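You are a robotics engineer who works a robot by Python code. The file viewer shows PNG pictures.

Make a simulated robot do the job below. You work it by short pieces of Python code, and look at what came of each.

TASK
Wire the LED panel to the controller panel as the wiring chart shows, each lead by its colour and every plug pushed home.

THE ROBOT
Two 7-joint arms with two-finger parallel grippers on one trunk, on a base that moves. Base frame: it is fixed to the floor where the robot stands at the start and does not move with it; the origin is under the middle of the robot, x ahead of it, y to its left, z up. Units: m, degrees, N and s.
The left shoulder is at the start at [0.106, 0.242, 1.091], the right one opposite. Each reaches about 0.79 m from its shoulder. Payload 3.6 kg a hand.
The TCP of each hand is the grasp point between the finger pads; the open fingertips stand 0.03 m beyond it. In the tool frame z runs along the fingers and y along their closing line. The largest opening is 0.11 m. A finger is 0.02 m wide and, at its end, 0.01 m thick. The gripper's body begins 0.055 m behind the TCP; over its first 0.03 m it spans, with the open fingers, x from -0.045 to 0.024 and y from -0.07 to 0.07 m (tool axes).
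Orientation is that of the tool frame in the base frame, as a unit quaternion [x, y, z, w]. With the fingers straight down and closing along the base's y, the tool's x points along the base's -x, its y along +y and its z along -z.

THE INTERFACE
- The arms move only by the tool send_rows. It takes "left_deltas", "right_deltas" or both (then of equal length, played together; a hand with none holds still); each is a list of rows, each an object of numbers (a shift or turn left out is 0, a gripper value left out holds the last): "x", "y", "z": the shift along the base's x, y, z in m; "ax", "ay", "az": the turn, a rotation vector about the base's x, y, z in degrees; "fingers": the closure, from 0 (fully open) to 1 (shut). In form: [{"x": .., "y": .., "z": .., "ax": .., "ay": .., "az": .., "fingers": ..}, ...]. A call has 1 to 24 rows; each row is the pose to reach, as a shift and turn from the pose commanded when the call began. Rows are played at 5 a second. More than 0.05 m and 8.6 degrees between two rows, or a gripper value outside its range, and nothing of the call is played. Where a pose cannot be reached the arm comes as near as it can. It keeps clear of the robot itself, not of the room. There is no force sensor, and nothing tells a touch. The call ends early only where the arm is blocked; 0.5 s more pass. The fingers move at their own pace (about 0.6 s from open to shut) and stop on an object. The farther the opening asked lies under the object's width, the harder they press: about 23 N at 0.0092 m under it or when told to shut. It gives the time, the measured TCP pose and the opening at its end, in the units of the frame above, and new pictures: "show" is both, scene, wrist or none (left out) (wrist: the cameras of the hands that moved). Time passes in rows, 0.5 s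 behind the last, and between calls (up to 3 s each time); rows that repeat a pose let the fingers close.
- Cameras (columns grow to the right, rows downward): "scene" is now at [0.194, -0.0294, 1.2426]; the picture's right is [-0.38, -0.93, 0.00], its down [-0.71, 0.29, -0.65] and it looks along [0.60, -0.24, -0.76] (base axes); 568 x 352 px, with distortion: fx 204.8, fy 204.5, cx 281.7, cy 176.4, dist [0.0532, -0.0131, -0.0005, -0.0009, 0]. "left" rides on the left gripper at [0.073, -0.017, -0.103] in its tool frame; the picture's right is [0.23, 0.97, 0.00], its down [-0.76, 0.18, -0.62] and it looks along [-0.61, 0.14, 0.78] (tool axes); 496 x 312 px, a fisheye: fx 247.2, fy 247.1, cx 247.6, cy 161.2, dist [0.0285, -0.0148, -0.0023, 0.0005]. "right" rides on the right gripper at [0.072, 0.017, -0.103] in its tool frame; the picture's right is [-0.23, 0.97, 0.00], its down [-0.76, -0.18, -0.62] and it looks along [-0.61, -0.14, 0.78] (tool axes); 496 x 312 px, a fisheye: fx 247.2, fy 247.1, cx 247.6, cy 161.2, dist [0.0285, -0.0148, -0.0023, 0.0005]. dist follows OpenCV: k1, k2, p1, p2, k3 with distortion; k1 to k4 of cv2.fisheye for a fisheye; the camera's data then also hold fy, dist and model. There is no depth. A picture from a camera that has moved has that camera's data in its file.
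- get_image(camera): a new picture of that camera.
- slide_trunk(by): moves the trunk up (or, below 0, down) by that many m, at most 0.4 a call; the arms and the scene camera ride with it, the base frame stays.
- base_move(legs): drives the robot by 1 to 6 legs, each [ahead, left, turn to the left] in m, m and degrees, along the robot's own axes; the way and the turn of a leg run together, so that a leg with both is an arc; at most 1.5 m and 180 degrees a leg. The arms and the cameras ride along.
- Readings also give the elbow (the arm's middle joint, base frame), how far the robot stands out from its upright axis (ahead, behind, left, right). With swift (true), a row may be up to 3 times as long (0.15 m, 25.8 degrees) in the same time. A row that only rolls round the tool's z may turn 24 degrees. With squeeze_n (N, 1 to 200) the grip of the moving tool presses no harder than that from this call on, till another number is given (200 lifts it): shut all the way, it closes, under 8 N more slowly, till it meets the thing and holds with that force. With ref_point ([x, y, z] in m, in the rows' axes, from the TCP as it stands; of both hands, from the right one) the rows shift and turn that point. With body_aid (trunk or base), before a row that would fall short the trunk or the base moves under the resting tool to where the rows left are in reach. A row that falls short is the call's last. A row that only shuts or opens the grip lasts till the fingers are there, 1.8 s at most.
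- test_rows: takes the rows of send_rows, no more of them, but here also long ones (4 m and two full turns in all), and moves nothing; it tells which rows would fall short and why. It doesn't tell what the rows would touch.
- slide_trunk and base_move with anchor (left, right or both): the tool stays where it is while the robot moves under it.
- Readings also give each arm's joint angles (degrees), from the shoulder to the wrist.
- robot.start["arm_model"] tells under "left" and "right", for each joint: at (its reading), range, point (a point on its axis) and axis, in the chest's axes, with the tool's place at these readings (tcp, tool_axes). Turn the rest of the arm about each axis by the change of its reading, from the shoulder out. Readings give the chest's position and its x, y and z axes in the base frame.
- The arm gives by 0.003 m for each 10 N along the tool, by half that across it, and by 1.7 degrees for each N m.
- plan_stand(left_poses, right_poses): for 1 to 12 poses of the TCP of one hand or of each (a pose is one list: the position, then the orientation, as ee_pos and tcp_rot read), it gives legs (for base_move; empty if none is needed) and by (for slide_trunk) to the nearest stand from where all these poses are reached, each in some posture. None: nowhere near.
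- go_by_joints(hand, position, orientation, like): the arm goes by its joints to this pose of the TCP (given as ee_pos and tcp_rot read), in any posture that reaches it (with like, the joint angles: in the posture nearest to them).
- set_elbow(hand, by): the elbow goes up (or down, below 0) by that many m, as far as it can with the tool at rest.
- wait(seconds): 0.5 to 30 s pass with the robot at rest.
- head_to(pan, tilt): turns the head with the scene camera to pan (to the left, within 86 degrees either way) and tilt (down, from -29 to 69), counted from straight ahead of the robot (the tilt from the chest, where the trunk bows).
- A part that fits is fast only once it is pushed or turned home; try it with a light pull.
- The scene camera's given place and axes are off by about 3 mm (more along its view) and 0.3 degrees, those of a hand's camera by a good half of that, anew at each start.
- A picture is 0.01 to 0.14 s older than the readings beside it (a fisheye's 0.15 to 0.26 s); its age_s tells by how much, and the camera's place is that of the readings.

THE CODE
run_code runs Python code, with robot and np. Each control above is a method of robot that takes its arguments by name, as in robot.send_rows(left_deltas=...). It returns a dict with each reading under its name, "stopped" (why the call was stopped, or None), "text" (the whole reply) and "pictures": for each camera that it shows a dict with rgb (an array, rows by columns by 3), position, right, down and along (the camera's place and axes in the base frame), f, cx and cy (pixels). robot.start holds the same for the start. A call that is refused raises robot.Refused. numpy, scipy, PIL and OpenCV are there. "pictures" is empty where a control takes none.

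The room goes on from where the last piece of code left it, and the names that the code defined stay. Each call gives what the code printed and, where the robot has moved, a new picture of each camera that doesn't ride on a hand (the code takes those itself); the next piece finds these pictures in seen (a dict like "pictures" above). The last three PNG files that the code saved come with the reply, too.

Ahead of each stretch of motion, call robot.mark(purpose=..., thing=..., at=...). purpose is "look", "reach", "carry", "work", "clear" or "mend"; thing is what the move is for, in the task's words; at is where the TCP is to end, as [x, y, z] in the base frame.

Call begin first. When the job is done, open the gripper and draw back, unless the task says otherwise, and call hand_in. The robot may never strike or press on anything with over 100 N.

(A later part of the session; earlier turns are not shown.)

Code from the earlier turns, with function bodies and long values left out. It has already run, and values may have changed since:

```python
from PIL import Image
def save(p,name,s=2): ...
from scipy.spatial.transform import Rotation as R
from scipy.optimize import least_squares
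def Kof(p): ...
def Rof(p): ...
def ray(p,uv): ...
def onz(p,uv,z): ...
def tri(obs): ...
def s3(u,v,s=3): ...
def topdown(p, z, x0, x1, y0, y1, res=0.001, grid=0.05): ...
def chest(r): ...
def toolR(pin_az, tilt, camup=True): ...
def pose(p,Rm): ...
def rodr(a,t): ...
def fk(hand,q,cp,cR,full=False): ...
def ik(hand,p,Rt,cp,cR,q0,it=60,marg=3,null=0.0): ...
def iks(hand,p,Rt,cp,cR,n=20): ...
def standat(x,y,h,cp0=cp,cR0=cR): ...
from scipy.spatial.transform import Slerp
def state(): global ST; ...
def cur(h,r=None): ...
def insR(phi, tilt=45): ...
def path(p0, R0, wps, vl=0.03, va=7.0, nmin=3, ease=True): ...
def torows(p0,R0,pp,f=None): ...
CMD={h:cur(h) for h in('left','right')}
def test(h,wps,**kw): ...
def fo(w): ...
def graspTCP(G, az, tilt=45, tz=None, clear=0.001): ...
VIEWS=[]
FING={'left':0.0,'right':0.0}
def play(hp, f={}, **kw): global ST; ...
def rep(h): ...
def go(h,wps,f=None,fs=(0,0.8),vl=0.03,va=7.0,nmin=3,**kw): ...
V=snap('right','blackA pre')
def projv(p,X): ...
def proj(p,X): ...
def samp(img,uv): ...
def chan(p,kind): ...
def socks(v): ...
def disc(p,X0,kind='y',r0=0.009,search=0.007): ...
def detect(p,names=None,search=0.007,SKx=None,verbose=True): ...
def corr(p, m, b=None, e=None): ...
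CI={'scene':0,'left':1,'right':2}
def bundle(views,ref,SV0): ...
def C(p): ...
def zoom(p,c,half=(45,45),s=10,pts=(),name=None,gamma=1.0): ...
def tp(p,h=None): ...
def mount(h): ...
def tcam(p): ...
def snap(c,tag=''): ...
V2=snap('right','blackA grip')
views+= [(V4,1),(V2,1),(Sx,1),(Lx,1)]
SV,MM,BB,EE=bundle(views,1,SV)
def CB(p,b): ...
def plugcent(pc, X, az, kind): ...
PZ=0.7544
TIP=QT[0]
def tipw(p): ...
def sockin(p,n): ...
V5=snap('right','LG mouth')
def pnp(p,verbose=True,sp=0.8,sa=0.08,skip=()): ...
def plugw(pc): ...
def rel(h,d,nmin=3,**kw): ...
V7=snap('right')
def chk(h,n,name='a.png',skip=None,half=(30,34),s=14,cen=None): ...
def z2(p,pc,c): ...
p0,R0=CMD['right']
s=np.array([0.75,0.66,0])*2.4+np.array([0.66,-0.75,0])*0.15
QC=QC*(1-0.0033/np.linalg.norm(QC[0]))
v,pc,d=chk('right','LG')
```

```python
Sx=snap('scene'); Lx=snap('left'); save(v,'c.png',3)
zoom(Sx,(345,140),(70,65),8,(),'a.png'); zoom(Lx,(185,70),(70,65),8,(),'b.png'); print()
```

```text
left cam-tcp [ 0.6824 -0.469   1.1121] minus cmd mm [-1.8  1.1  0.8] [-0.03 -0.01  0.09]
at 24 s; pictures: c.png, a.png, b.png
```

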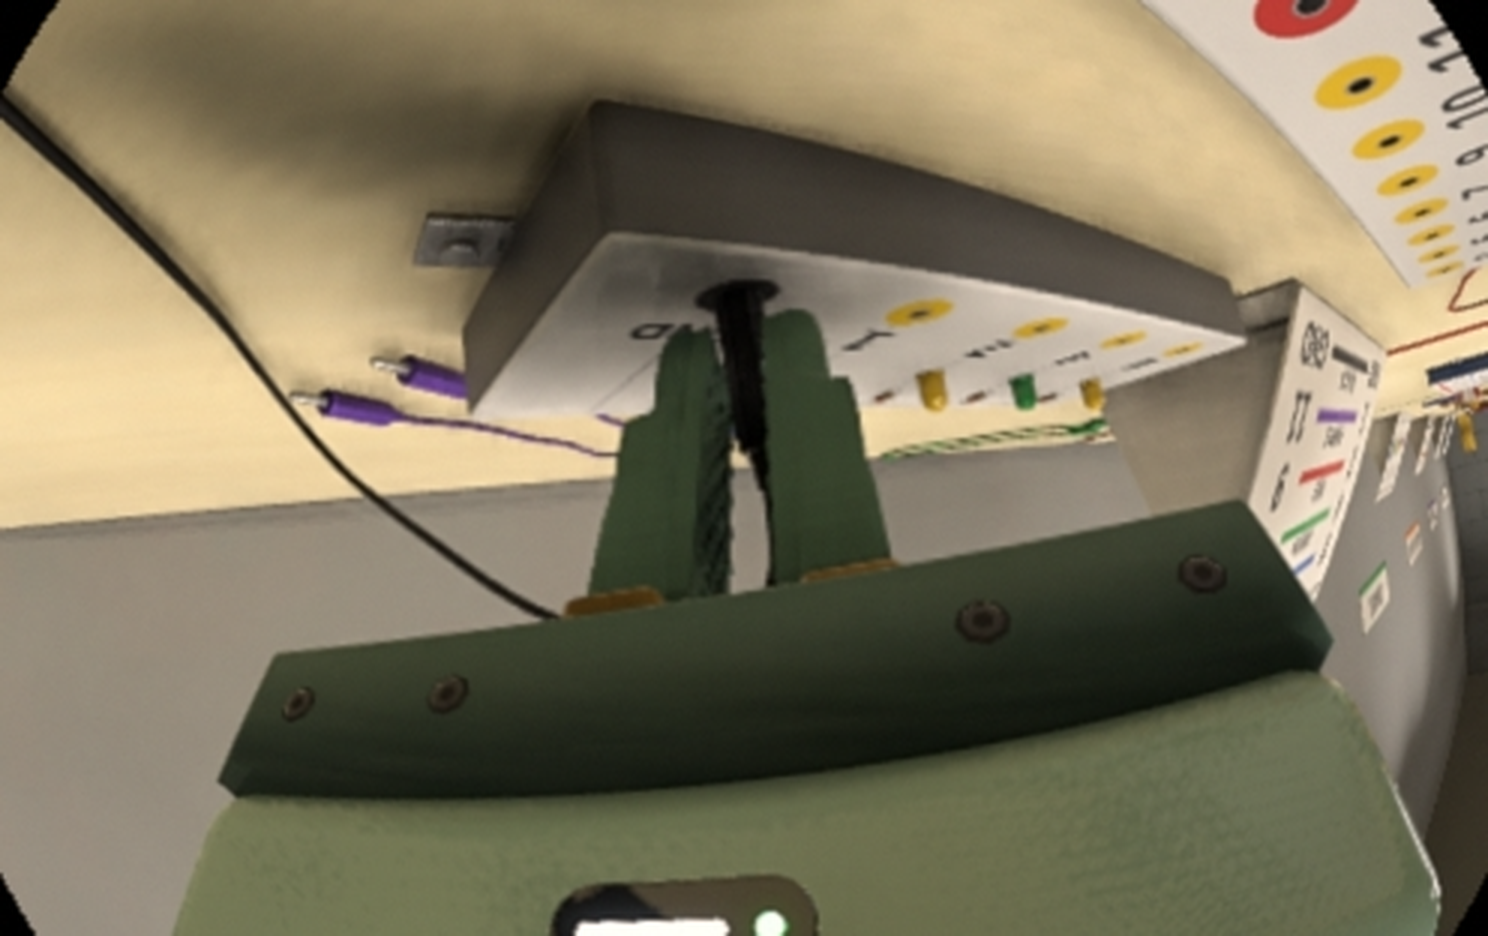

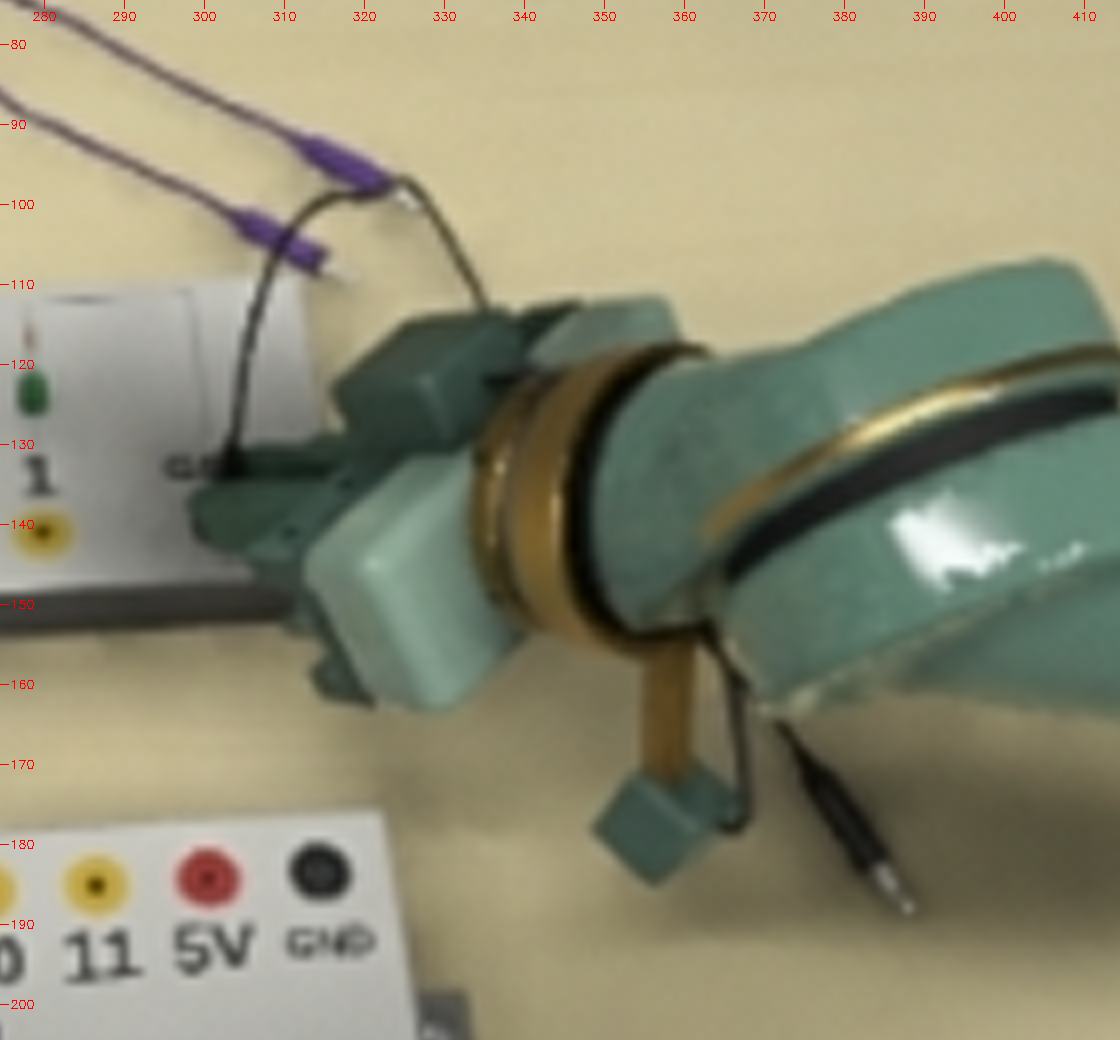

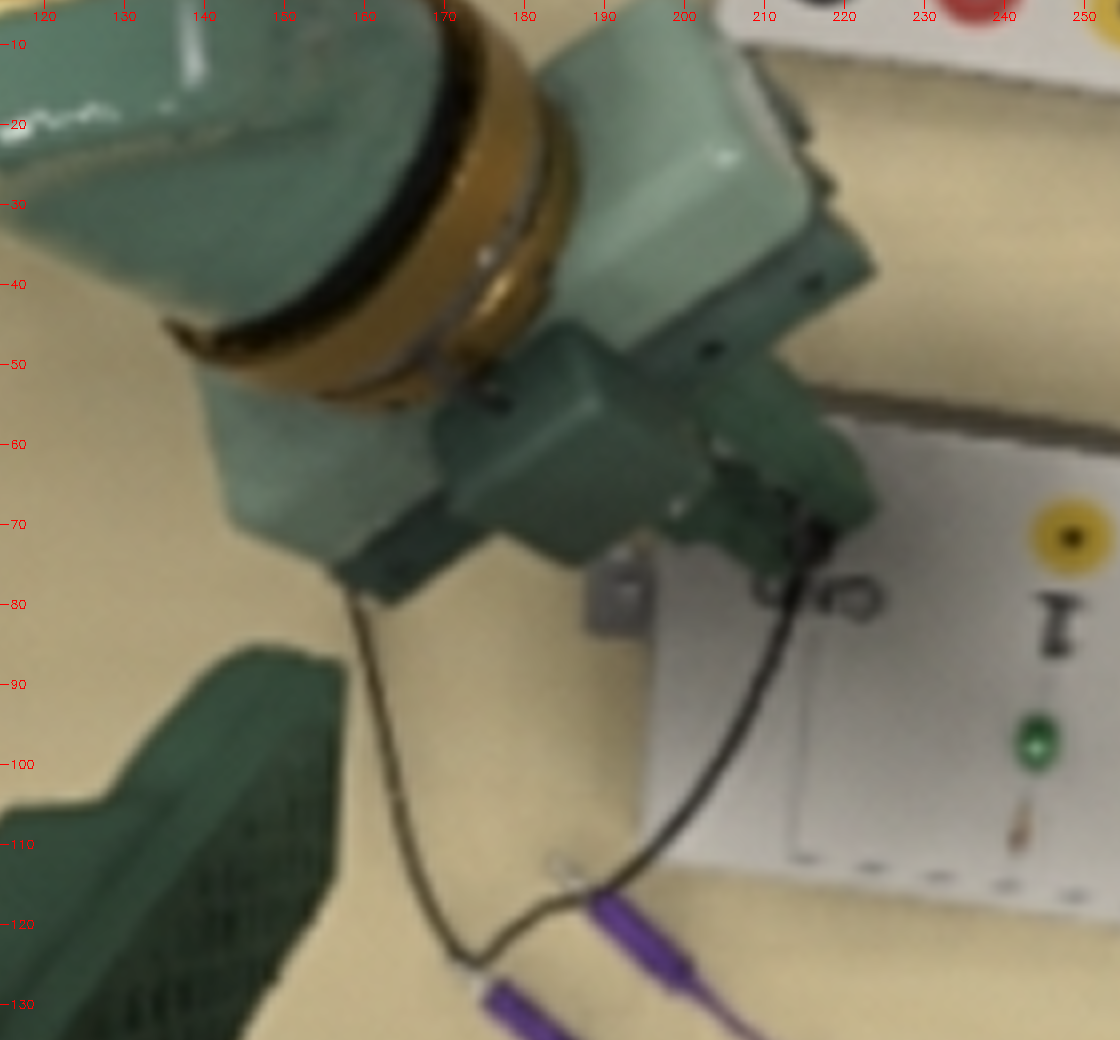

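```python
def bundle(views,ref,SV0,sp=0.6,sa=0.06):
    bs=sorted({b for p,b in views}-{ref}); nv=len(views)
    sc=np.array([1e-3,1e-3,1e-3,1e-4,1e-3,1e-3,1e-3,1e-4,1e-3])
    def un(x):
        sv=SV0+np.r_[x[:9]*sc,x[8]*sc[8]+x[9]*1e-3]; M=x[10:28].reshape(3,6); B={b:x[28+3*i:31+3*i] for i,b in enumerate(bs)}; B[ref]=None
        return sv,M,B,x[28+3*len(bs):].reshape(nv,6)
    def res(x):
        sv,M,B,E=un(x); sk=socks(sv); out=[]
        for i,(p,b) in enumerate(views):
            q=corr(p,M[CI[p['cam']]],B[b],E[i]); ns=list(p['det'])
            if ns: out.append((projv(q,[sk[n] for n in ns])-np.array([p['det'][n] for n in ns])).ravel()/0.1)
            out.append(E[i]/np.array([sp,sp,sp,sa,sa,sa]))
        out+= [M[0]/np.array([3,3,6,.3,.3,.3]),M[1]/np.array([1.7,1.7,3.5,.17,.17,.17]),M[2]/np.array([1.7,1.7,3.5,.17,.17,.17]),[(sv[9]-sv[8])/0.0002]]
        for b in bs: out.append(B[b]/np.array([8,8,1.]))
        return np.concatenate(out)
    f=least_squares(res,np.zeros(28+3*len(bs)+6*nv),loss='soft_l1',f_scale=2)
    sv,M,B,E=un(f.x); sd=np.sqrt(np.diag(np.linalg.inv(f.jac.T@f.jac)))
    print('rms',np.sqrt(np.mean(f.fun**2)),'sv',sv.tolist(),'sd',sd[:10].round(2)); print('M',M.round(2),'sd',sd[10:28].reshape(3,6).round(2),'B',B); print(E.round(2))
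    return sv,M,B,E
pnp(Sx,skip=('LG',)); pnp(Lx,skip=('LG',))
rv=[p for p in VIEWS if p['cam']=='right' and p.get('det')]
print([(i,p['tag'],len(p['det'])) for i,p in enumerate(rv)])
views2=[(p,b) for p,b in views if p.get('det')]+[(V5,1),(V7,1),(rv[-3],1),(rv[-1],1),(Sx,1),(Lx,1)]
SV2,MM2,BB2,EE2=bundle(views2,1,SV)
pB=onz(C(Sx),[(374.7,170.8),(384,183),(388,188.5)],PZ); print(pB,np.linalg.norm(np.diff(pB,axis=0),axis=1)); d=pB[2]-pB[0]; azB=np.degrees(np.arctan2(d[1],d[0])); print(azB)
```

```text
pnp ['C3', 'C5', 'C6', 'C7', 'C9', 'C10', 'C11', 'C5V', 'CG', 'L8', 'L4', 'L2', 'L1'] [-0.11  0.03 -0.   -0.    0.01  0.02] sd [0.45 0.5  0.43] rms px 0.05
pnp ['C3', 'C5', 'C6', 'C7', 'C9', 'C10', 'L8', 'L4', 'L2', 'L1'] [-0.21 -0.52 -0.47 -0.05  0.02 -0.05] sd [0.49 0.5  0.42] rms px 0.07
[(0, 'blackA pre', 6), (1, 'LG hover', 10), (2, 'LG hover', 9), (3, 'LG mouth', 10), (4, '', 7), (5, '', 8), (6, '', 7), (7, '', 7), (8, '', 7), (9, '', 4), (10, '', 4)]
rms 0.5574309696357957 sv [0.624515401706809, -0.402249520635328, 0.07058815048342411, 0.0319458245577086, 0.7440197319667115, -0.39399189785006555, 0.07057658307885503, 0.055900164065070014, 0.7821749923439224, 0.7821707029705433] sd [0.53 1.03 1.14 0.68 0.55 1.06 1.15 1.22 0.7  0.13]
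M [[ 1.42 -1.1   7.97  0.05  0.14 -0.04]
 [ 2.89  2.3   0.08 -0.2  -0.12  0.05]
 [-0.67  0.55 -1.18 -0.12  0.07 -0.  ]] sd [[1.1  0.96 1.04 0.08 0.07 0.06]
 [1.13 1.04 0.99 0.12 0.07 0.07]
 [0.91 0.74 0.6  0.06 0.07 0.05]] B {0: array([ 1.3026, -0.0419,  0.0533]), 1: None}
[[-0.14 -0.09 -0.22 -0.    0.02 -0.02]
 [ 0.1  -0.15  0.12  0.03 -0.05 -0.01]
 [-0.25  0.16  0.17 -0.02  0.    0.02]
 [ 0.29  0.07 -0.27  0.01 -0.01 -0.  ]
 [ 0.19 -0.12 -0.03 -0.02  0.01 -0.01]
 [-0.02  0.24 -0.02 -0.    0.    0.01]
 [ 0.24  0.32  0.29  0.03 -0.02  0.  ]
 [ 0.12  0.19  0.36  0.04 -0.01  0.01]
 [-0.27 -0.53 -0.03  0.    0.05  0.04]
 [ 0.9  -0.56 -0.51  0.05 -0.03  0.02]
 [ 0.01  0.06  0.06  0.01  0.01  0.01]
 [ 0.22  0.16  0.    0.03 -0.02  0.  ]
 [-0.1   0.39  0.51  0.04 -0.04 -0.01]
 [-0.3   0.37 -0.2  -0.13  0.18  0.01]
 [-1.22  0.28  0.65  0.01 -0.06 -0.04]
 [ 0.2  -0.64 -0.53  0.03  0.   -0.01]
 [-0.06  0.05  0.   -0.    0.    0.02]
 [-0.08 -0.33 -0.32 -0.03  0.01 -0.04]]
[[ 0.6799 -0.686   0.7544]
 [ 0.6473 -0.7022  0.7544]
 [ 0.6332 -0.7087  0.7544]] [0.0364 0.0156]
-154.03055904076558
at 24 s; pictures: none, as the robot has not moved
```

```python
SV,MM,BB=SV2,MM2,BB2; SK=socks(SV)
pc=pnp(v,skip=('LG',))
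zoom(v,(200,58),(50,42),11,(),'a.png',0.6); zoom(V,(362,72),(30,25),16,(),'b.png',0.6); print()
```

```text
pnp ['C6', 'C9', 'C10', 'C11', 'L4'] [ 0.14 -0.21 -0.87  0.09 -0.11  0.02] sd [0.17 0.34 0.26] rms px 0.05
at 24 s; pictures: a.png, b.png
```

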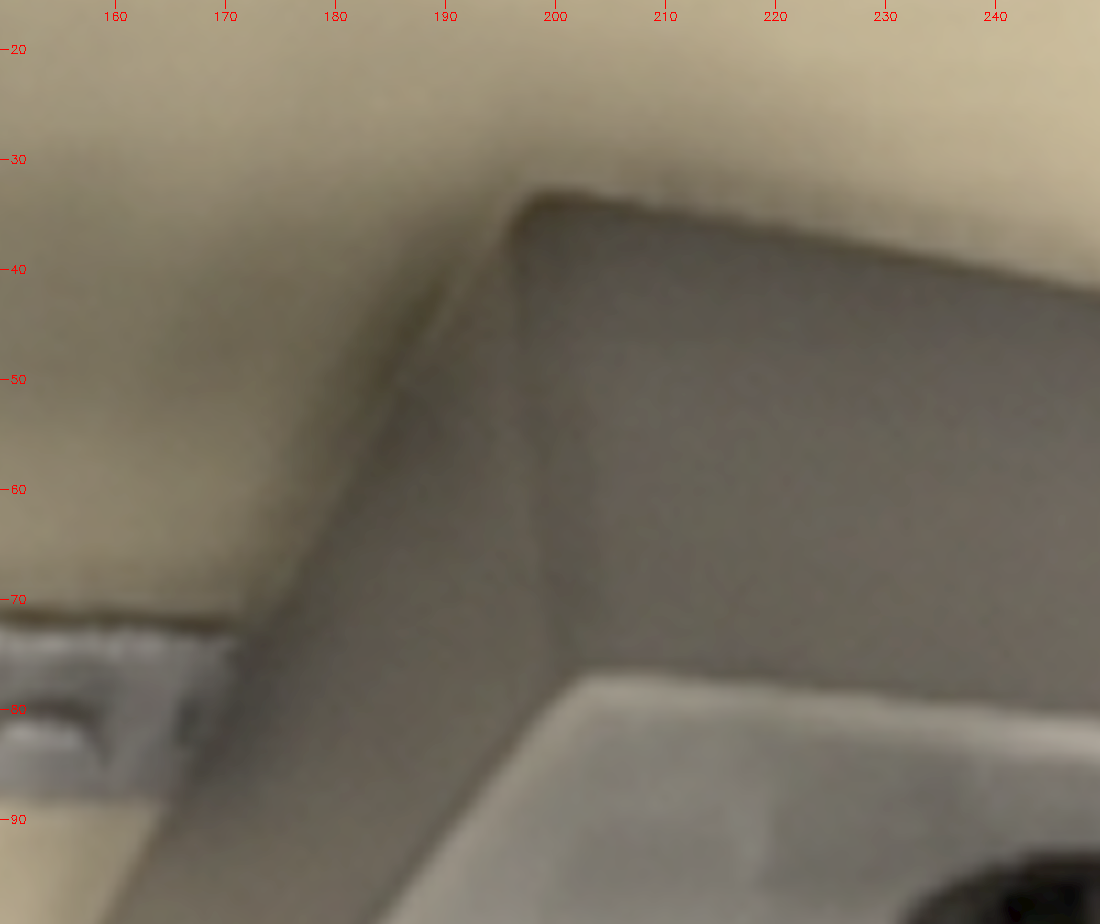

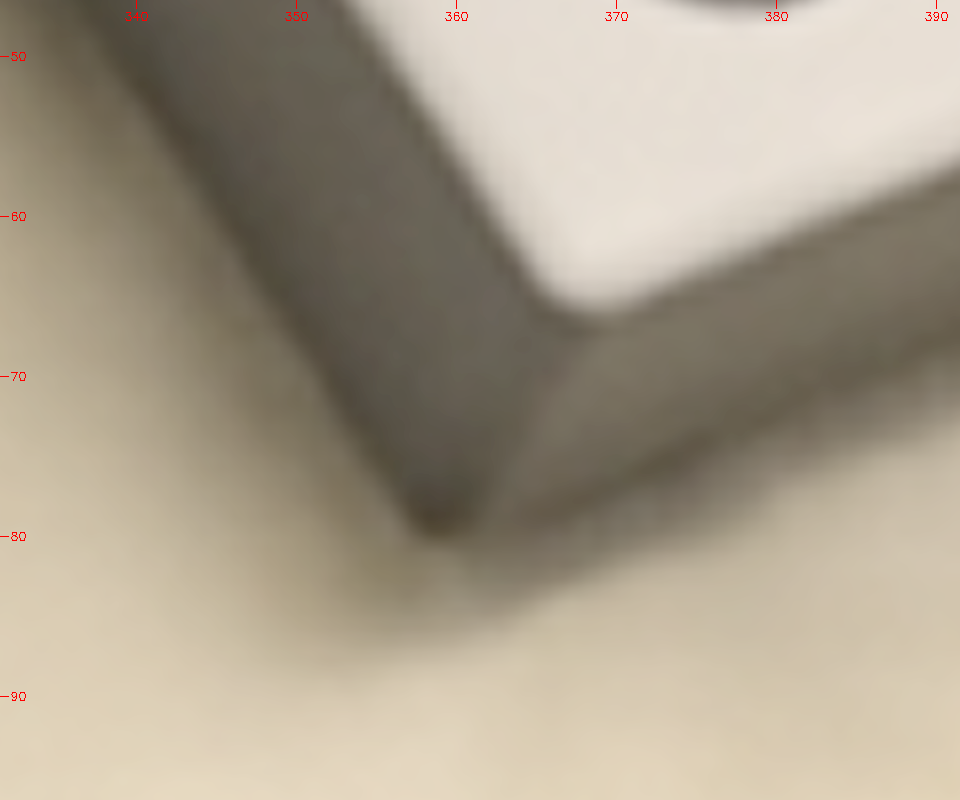

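```python
for zt in (0.7822,0.7805):
    top=onz(pc,(202.8,76.6),zt); d=ray(pc,(198.5,32.8)); o=pc['position']; t=np.linalg.norm((top-o)[:2])/np.linalg.norm(d[:2]); print(zt,top,o+t*d)
PZ=0.7555
pB=onz(C(Sx),[(374.7,170.8),(384,183),(388,188.5)],PZ); azB=-154
def hd(az): return np.array([np.cos(np.radians(az)),np.sin(np.radians(az)),0])
GB=(pB[0]+pB[1])/2-hd(azB)*0.005; pg,Rg=graspTCP(GB,azB,tz=0.750,clear=0.0005); print(pg)
p0,R0=CMD['right']; sl=Slerp([0,1],R.from_matrix([R0,Rg]))
back=p0-R0[:,2]*0.035+np.array([-0.005,-0.005,0.005])
wps=[(back,R0),(np.array([0.675,-0.61,0.885]),sl(0.25).as_matrix()),(np.array([0.675,-0.675,0.865]),sl(0.75).as_matrix()),(pg+[0,0,0.045],Rg)]
test('right',wps)
Ri=insR(-125); hov=SK['CG']+[0,0,0.008]-Ri@TIP
test('right',wps+[(pg,Rg),(pg+[0,0,0.05],Rg),(hov+[0,0,0.03],Ri),(hov-[0,0,0.025],Ri)])
```

```text
0.7822 [ 0.732  -0.5453  0.7822] [ 0.7319 -0.545   0.7548]
0.7805 [ 0.7349 -0.5437  0.7805] [ 0.7347 -0.5434  0.7523]
[ 0.6805 -0.6843  0.7788]
17 rows: every row is in reach
35 rows: right hand would fall short: row 20, 21, 22, 23, 24 (row 20: joint 4 at its end (1 is at the shoulder); short by 0.014 m and 7.0 degrees; the last pose is in reach with the trunk moved by 0.05 m; with body_aid the robot looks for a place from which the rows are in reach)
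at 24 s; pictures: scene
```

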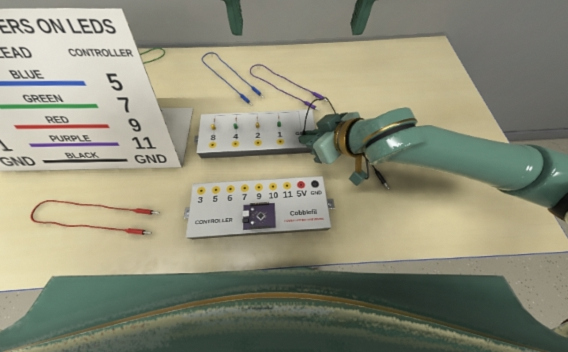

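```python
Ri=insR(-90); hov=SK['CG']+[0,0,0.008]-Ri@TIP
test('right',wps+[(pg,Rg),(pg+[0,0,0.05],Rg),(hov+[0,0,0.03],Ri),(hov-[0,0,0.025],Ri)])
def release_go(h,wps,w0=0.028,w1=0.034,**kw):
    p0,R0=CMD[h]; pp=path(p0,R0,wps,**kw)
    pp=[(p0-[0,0,0.001],R0)]+pp; f=[fo(w0)]*4+[fo(w1)]*(len(pp)-4)
    return play({h:pp},{h:f})
robot.mark(purpose="reach",thing="black lead's second plug",at=[float(v) for v in pg])
release_go('right',wps)
V=snap('right','blackB pre'); Sx=snap('scene'); save(Sx,'b.png',3); save(V,'c.png',3)
zoom(V,(255,140),(65,50),10,(),'a.png',0.7); print()
```

```text
37 rows: every row is in reach
right t 27.9 pos [ 0.6809 -0.6838  0.8248] err mm [0.4 0.5 1. ] rot err [0.1  0.04 0.22] open 0.0343 q [100.3, 34.8, -109.2, 95.2, 161.0, -135.0, 85.4] elbow [0.6518, -0.8495, 1.0649] chest [0.3598, -0.4537, 1.0954]
right cam-tcp [ 0.6819 -0.6826  0.8234] minus cmd mm [ 1.4  1.7 -0.4] [0.18 0.07 0.17]
at 28 s; pictures: scene, b.png, c.png, a.png
```

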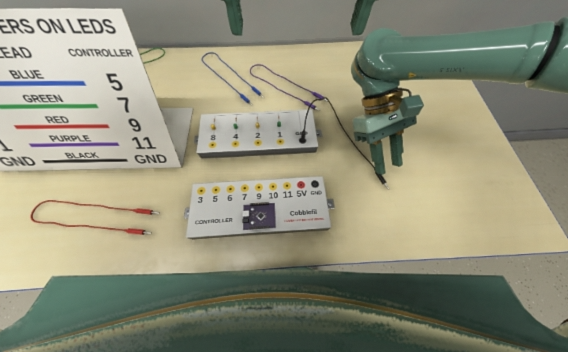

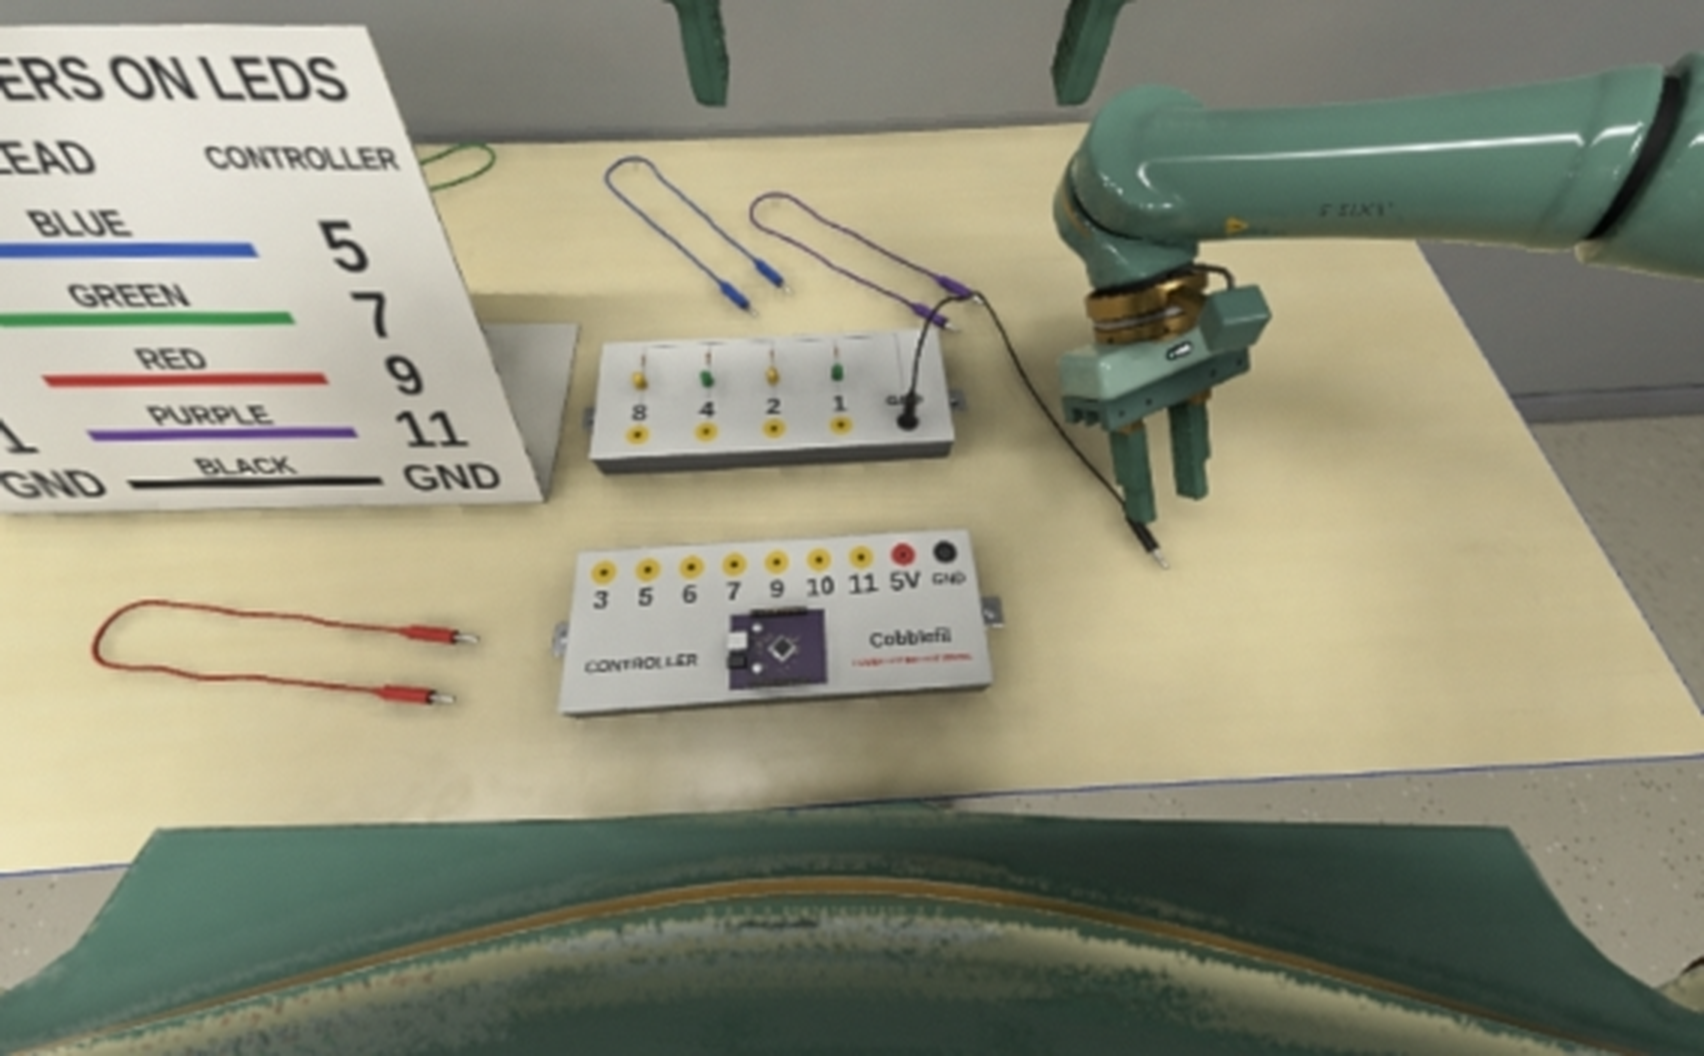

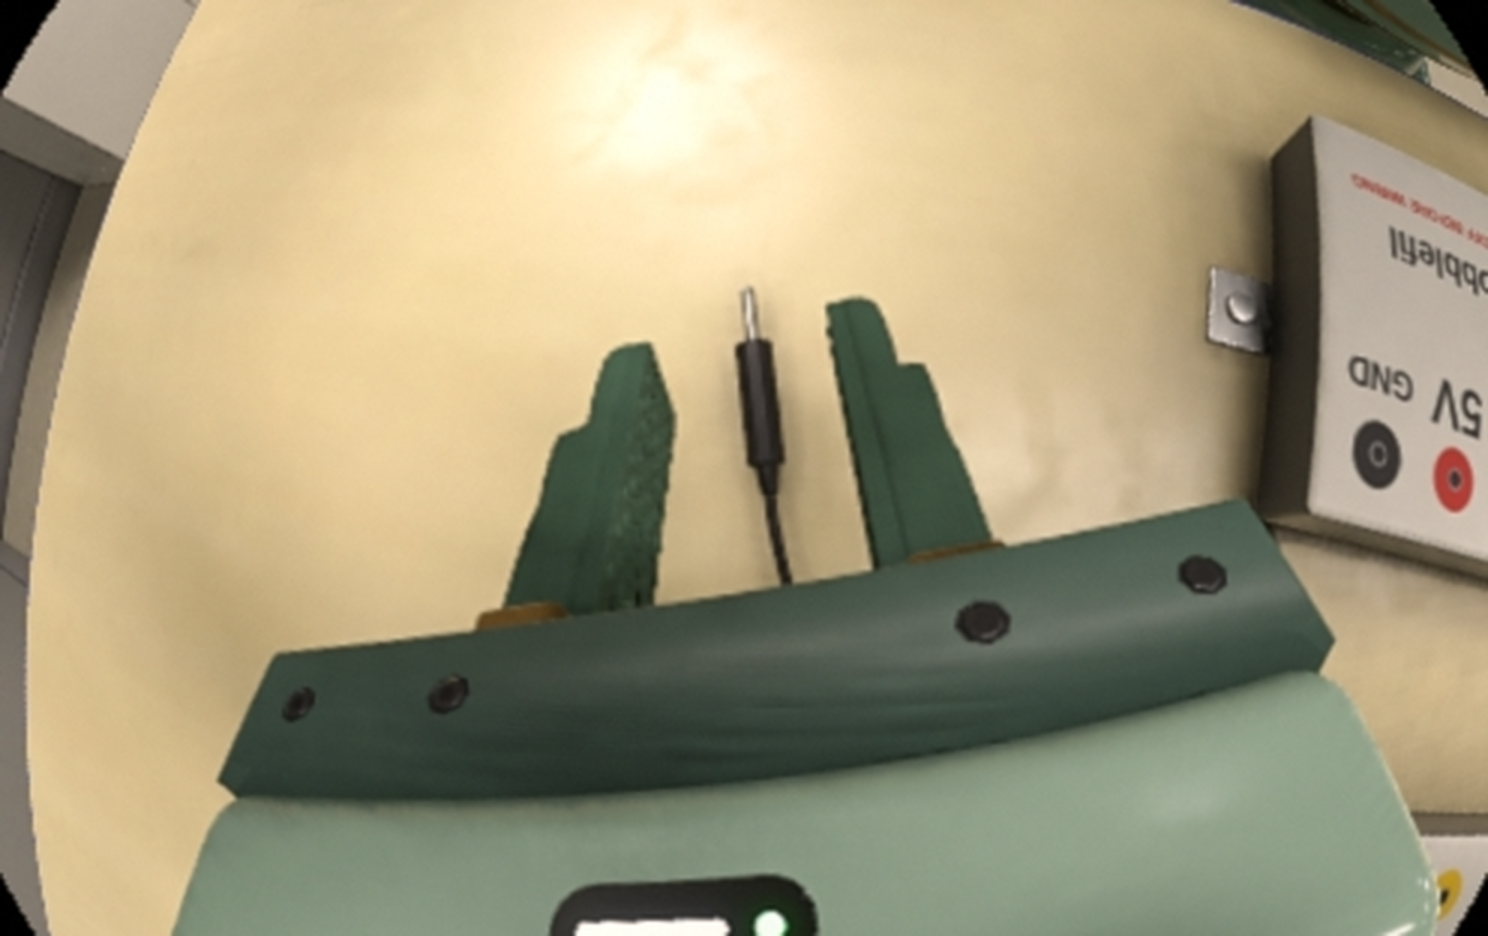

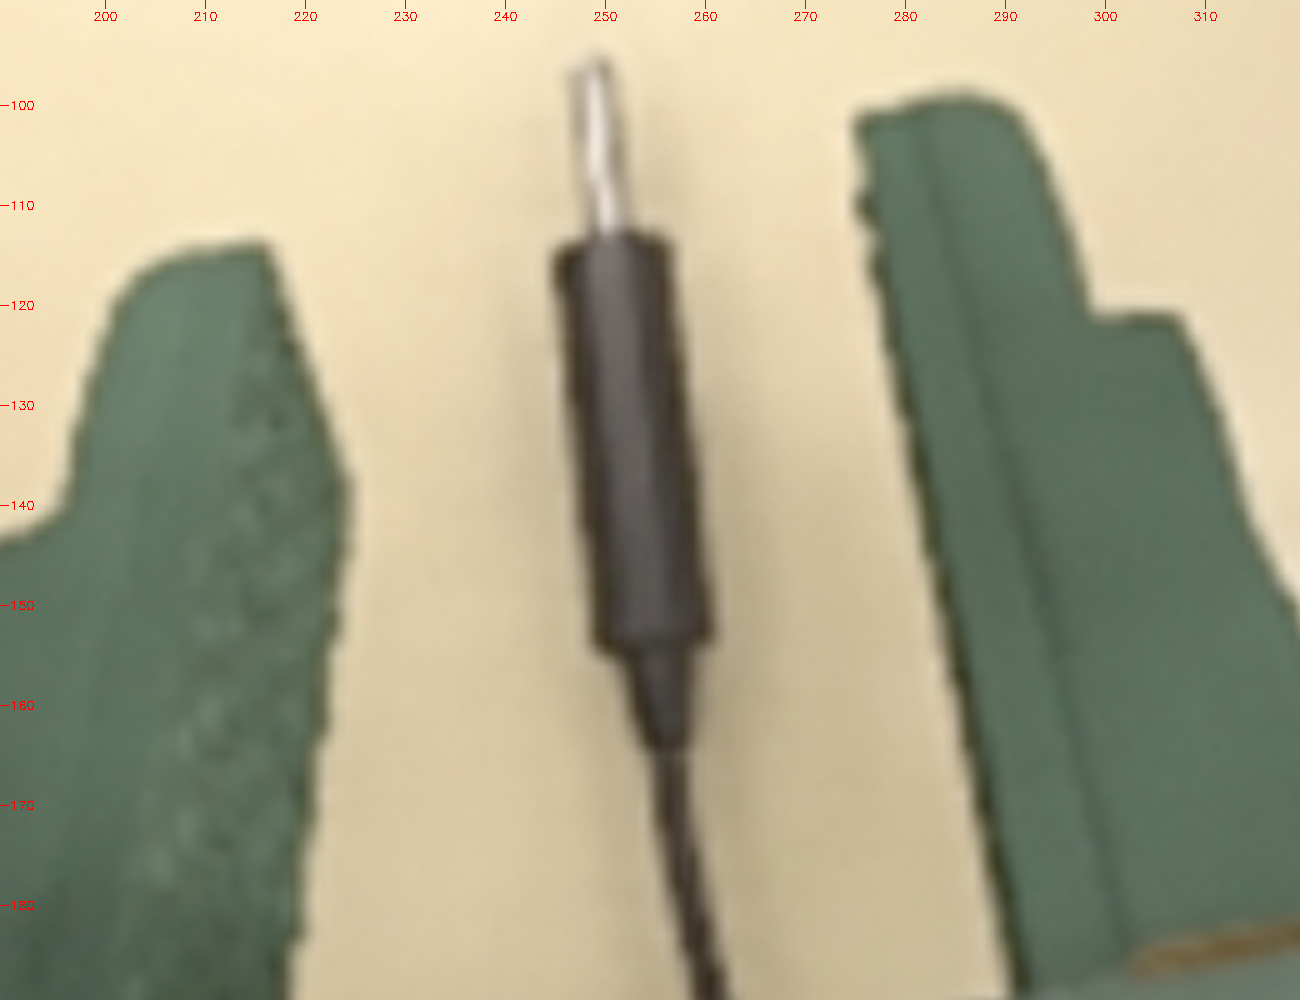

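```python
def grasp(h,V,px,tilt=45,back=0.022,dz=0.0,dry=False):
    # px: tip, front centre, rear centre in the pre-grasp picture
    Vc=C(V); pts=onz(Vc,px,PZ); d=pts[0]-pts[2]; d2=pts[1]-pts[2]; hdv=d/np.linalg.norm(d)+d2/np.linalg.norm(d2); az=np.degrees(np.arctan2(hdv[1],hdv[0]))
    print(pts,np.linalg.norm(np.diff(pts,axis=0),axis=1),'az',az)
    G=pts[1]-hd(az)*back; pg,Rg=graspTCP(G,az,tilt,tz=0.750+dz,clear=0.0005)
    off=V['off'].copy(); off[2]=0; pg=pg-off*0.7; print('pg',pg,'from',CMD[h][0])
    if dry: return pg,Rg
    p0=CMD[h][0]; mid=np.r_[pg[:2]+0.2*(p0-pg)[:2],pg[2]+0.022]
    pp=path(*CMD[h],[(mid,Rg),(pg,Rg)],vl=0.016); n=len(pp)
    play({h:pp+[pp[-1]]*2},{h:[FING[h]]*(n+1)+[1.0]})
    v=snap(h,'grip'); zoom(v,(250,115),(45,50),11,(),'a.png',0.7); return v
V2b=grasp('right',V,[(248.6,95.2),(250.6,113.6),(254.9,154.2)])
a=zoom(V2,(248,115),(25,50),11,(),None,0.7); b=zoom(V2b,(248,115),(25,50),11,(),None,0.7); Image.fromarray(np.hstack([a,b])).save('a.png')
```

```text
[[ 0.6316 -0.7087  0.7555]
 [ 0.6468 -0.7024  0.7555]
 [ 0.678  -0.6894  0.7555]] [0.0164 0.0339] az -157.45282087716794
pg [ 0.6792 -0.6897  0.7788] from [ 0.6805 -0.6843  0.8238]
right t 29.7 pos [ 0.6799 -0.6889  0.7782] err mm [ 0.7  0.8 -0.6] rot err [ 0.15  0.11 -0.15] open 0.0092 q [92.1, 35.1, -105.9, 90.4, 153.9, -132.2, 83.3] elbow [0.6415, -0.8517, 1.0287] chest [0.359, -0.456, 1.0955]
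right cam-tcp [ 0.6803 -0.6881  0.7793] minus cmd mm [1.1 1.6 0.5] [0.12 0.09 0.03]
at 30 s; pictures: scene, a.png
```

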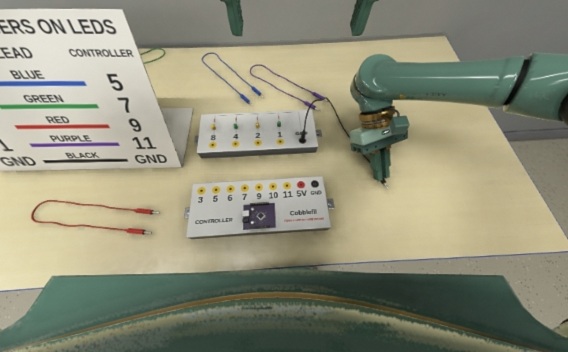

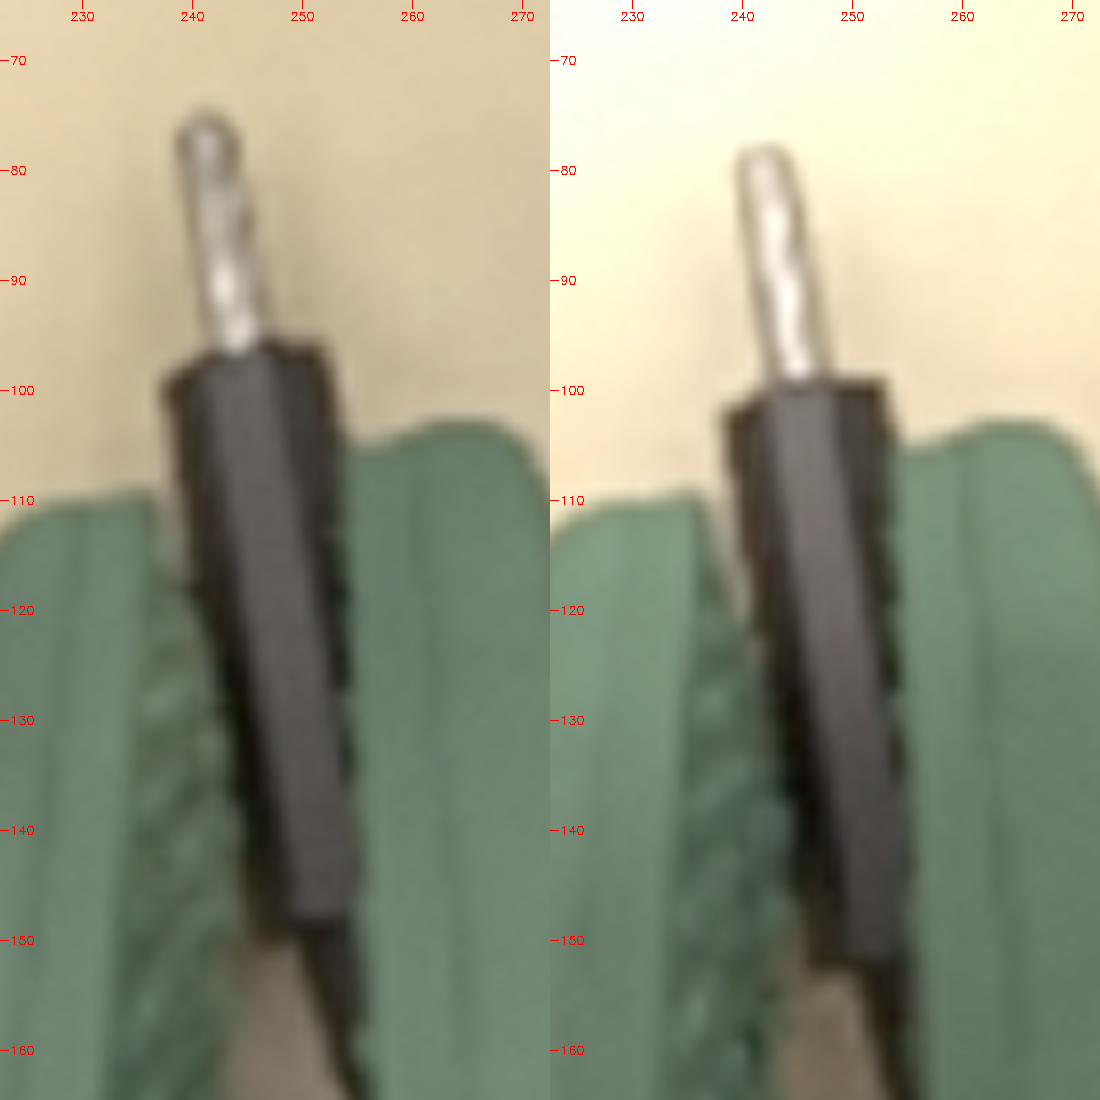

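```python
ncam=Rof(C(V2)).T@np.array([0,0,-1.]); DD={'right':float(QC[0]@ncam)}; print(DD,QC@ncam)
def inhand(h,v,px,dD=0.0):
    global QC,TIP,AXT
    vc=C(v); Rc=Rof(vc); n=Rc.T@np.array([0,0,-1.]); r=ray(vc,px)@Rc
    QC=r*((DD[h]+dD)/(r@n))[:,None]; a,b=tcam(v); QT=(vc['position']+QC@Rc.T-a)@b; TIP=QT[0]; AXT=(QT[0]-QT[2])/np.linalg.norm(QT[0]-QT[2])
    print('tool',QT,'len',np.linalg.norm(np.diff(QT,axis=0),axis=1),'axis',AXT,'z',(vc['position']+QC@Rc.T)[:,2])
inhand('right',V2b,[(242.0,77.6),(245.1,100.7),(252.0,152)])
Ri=insR(-90); hov=SK['CG']+[0,0,0.006]-Ri@TIP-np.array([0.0008,0.0015,0.0005]); print(hov)
p0,R0=CMD['right']; sl=Slerp([0,1],R.from_matrix([R0,Ri]))
wps=[(p0+[0,0,0.03],R0),(np.array([0.66,-0.655,0.86]),sl(0.3).as_matrix()),(hov+[0.003,-0.015,0.03],sl(0.88).as_matrix()),(hov,Ri)]
r=test('right',wps)
if 'every row' in r['text']:
    robot.mark(purpose="carry",thing="black lead's second plug to the controller's GND",at=[float(x) for x in hov])
    go('right',wps)
    v,pc,d=chk('right','CG',skip=()); save(v,'b.png',3)
```

```text
{'right': 0.14815458895419842} [0.1482 0.1482 0.1482]
tool [[ 0.0206  0.0006  0.0523]
 [ 0.0089 -0.      0.0406]
 [-0.0148 -0.0011  0.0169]] len [0.0166 0.0335] axis [0.7061 0.0343 0.7072] z [0.7569 0.7569 0.7569]
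[ 0.6333 -0.5536  0.8392]
19 rows: every row is in reach
right t 34.1 pos [ 0.6338 -0.5524  0.8384] err mm [ 0.5  1.2 -0.8] rot err [-0.03 -0.26 -0.02] open 0.0092 q [43.1, 54.6, -49.2, 135.9, 97.4, -71.8, -7.2] elbow [0.4941, -0.9403, 0.9262] chest [0.359, -0.4561, 1.0953]
right cam-tcp [ 0.6331 -0.5516  0.8386] minus cmd mm [-0.2  2.  -0.6] [ 0.15 -0.16  0.15]
pnp ['CG', 'LG'] [ 0.64 -0.34  0.24 -0.03  0.38 -0.17] sd [0.36 0.42 0.31] rms px 0.14
tip-sock [-0.34  0.29  5.05] depth 0.25 lat 0.37 axis [-0.038  0.003 -0.999]
at 34 s; pictures: scene, a.png, b.png
```

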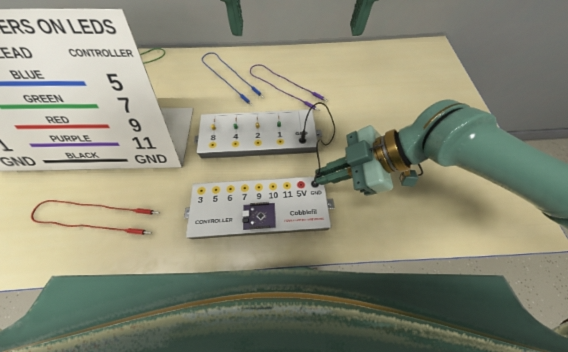

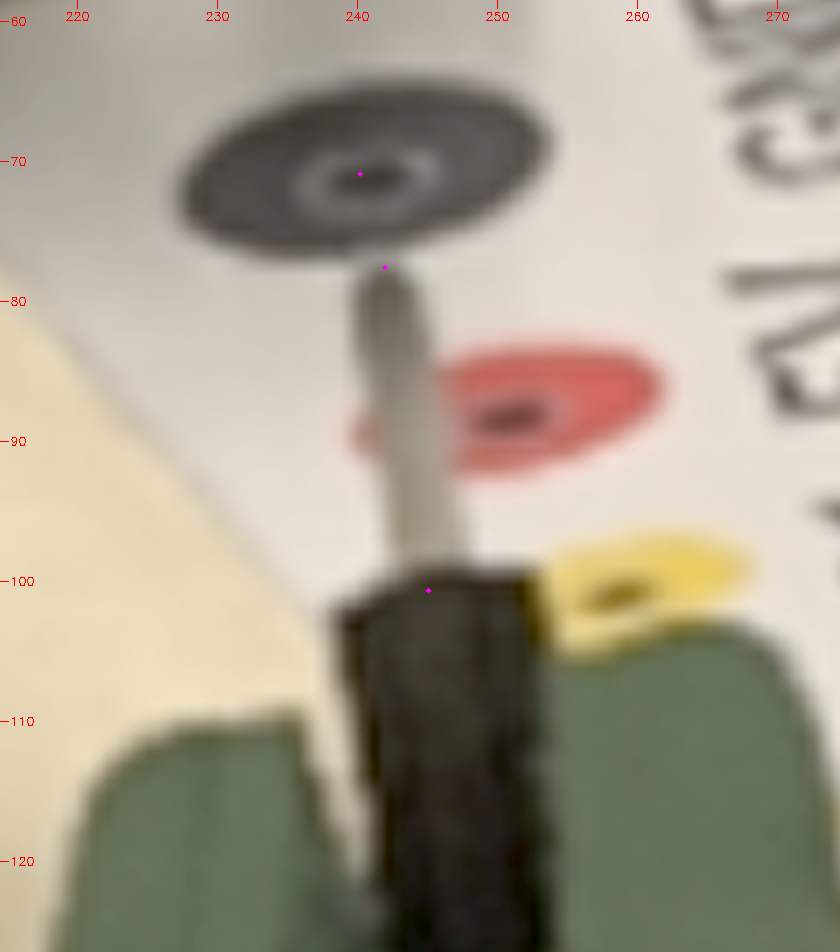

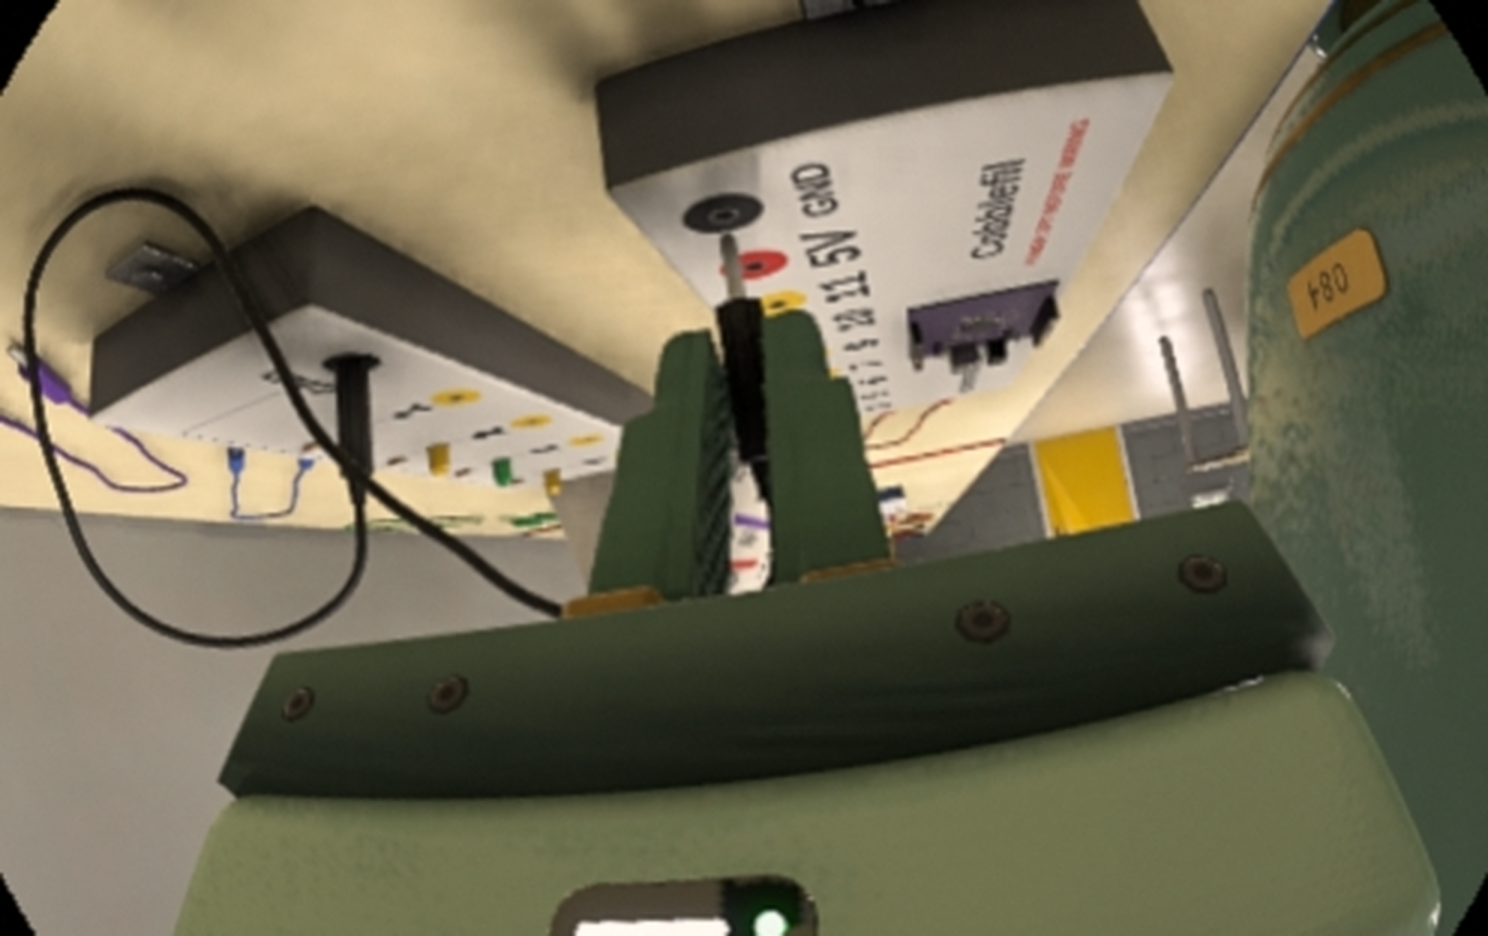

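```python
OCC={'LG'}
def hole(pc,X,search=2.5):
    # centre of the dark hole in a coloured socket disc
    a=pc['rgb'].astype(float)[...,0]; uv0=proj(pc,X)
    if not(4<uv0[0]<a.shape[1]-5 and 4<uv0[1]<a.shape[0]-5): return None
    an=np.linspace(0,2*np.pi,24,endpoint=False); D=np.c_[np.cos(an),np.sin(an),0*an]
    ring=projv(pc,X+D*0.0058)-uv0; core=np.vstack([projv(pc,X+D*0.0013)-uv0,np.zeros((8,2))])
    g=np.arange(-search,search+.01,0.25); O=np.array([(i,j) for i in g for j in g])+uv0
    sr=samp(a,(O[:,None]+ring).reshape(-1,2)).reshape(len(O),-1); scv=samp(a,(O[:,None]+core).reshape(-1,2)).reshape(len(O),-1).mean(1)
    s=np.percentile(sr,15,axis=1)-scv; k=s.argmax()
    if s[k]<25: return None
    c=O[k]; g=np.linspace(-0.0045,0.0045,19); G2=np.array([(i,j,0) for i in g for j in g if i*i+j*j<=0.0045**2]); off=projv(pc,X+G2)-uv0
    for it in range(6):
        I=samp(a,c+off); hi=np.median(samp(a,c+ring)); w=np.clip((hi-I)/(hi-I.min())-0.4,0,1); c=c+(w@off)/w.sum()
    return c,s[k]
def pnp(p,verbose=True,sp=0.7,sa=0.07,skip=(),man={}):
    pc=C(p); skip=set(skip)|OCC; det=detect(pc,names=[n for n in SK if n not in skip],search=0.004,verbose=False); sig={k:0.12 for k in det}
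    p['det']=dict(det); obs=[(k,u,0.12) for k,u in det.items()]
    if p['cam']!='scene':
        for n in SK:
            if n in skip or n[1]=='G' or (SK[n]-pc['position'])@pc['along']<0.03: continue
            hh=hole(pc,SK[n])
            if hh is not None: obs.append((n,hh[0],0.2))
    obs+=[(k,np.array(u,float),0.15) for k,u in man.items()]
    if not obs: print('no sockets'); return pc
    X=np.array([SK[o[0]] for o in obs]); U=np.array([o[1] for o in obs]); sg=np.array([o[2] for o in obs])[:,None]
    def res(e): return np.r_[((projv(corr(pc,np.zeros(6),None,e),X)-U)/sg).ravel(),e[:3]/sp,e[3:]/sa]
    f=least_squares(res,np.zeros(6),loss='cauchy',f_scale=2.5); sd=np.sqrt(np.diag(np.linalg.inv(f.jac.T@f.jac)))
    rs=f.fun[:-6].reshape(-1,2)*sg
    if verbose: print('pnp',f.x.round(2),'sd',sd[:3].round(2),' '.join('%s%s(%.1f,%.1f)'%(o[0],'' if o[2]==0.12 else 'h',*r) for o,r in zip(obs,rs)))
    return corr(pc,np.zeros(6),None,f.x)
def tiprep(pc,n):
    W=plugw(pc); d=(W[0]-SK[n])*1000; u=W[0]-pc['position']; u[2]=0; u/=np.linalg.norm(u); l=np.array([-u[1],u[0],0])
    print('tip-sock',d.round(2),'depth',(d@u).round(2),'lat',(d@l).round(2),'axis',((W[0]-W[2])/np.linalg.norm(W[0]-W[2])).round(3)); return d/1000
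v=snap('right'); pc=pnp(v,man={'CG':(240.8,71.2)}); d=tiprep(pc,'CG')
def xcheck(pc,n,cams=('scene',),name='b.png'):
    W=plugw(pc); W=np.vstack([W,W[2]+(W[2]-W[1])*9/34]); ims=[]
    for c in cams:
        x=snap(c); px=pnp(x,skip=(n,),verbose=False); ims.append(zoom(x,proj(px,W[1]),(14,16),28,projv(px,np.vstack([W,SK[n]])),gamma=.55))
    Image.fromarray(np.hstack(ims)).save(name)
xcheck(pc,'CG')
```

```text
right cam-tcp [ 0.6331 -0.5517  0.8386] minus cmd mm [-0.2  2.  -0.6] [ 0.14 -0.17  0.15]
pnp [ 0.62  0.04 -0.1  -0.1   0.05 -0.08] sd [0.3  0.55 0.4 ] CG(0.4,0.4) C11h(0.0,-0.2) C5Vh(0.0,-0.2) L1h(-0.4,-0.7) CGh(-0.3,0.0)
tip-sock [-0.16  0.6   4.62] depth 0.58 lat 0.22 axis [-0.032  0.002 -0.999]
at 34 s; pictures: b.png
```

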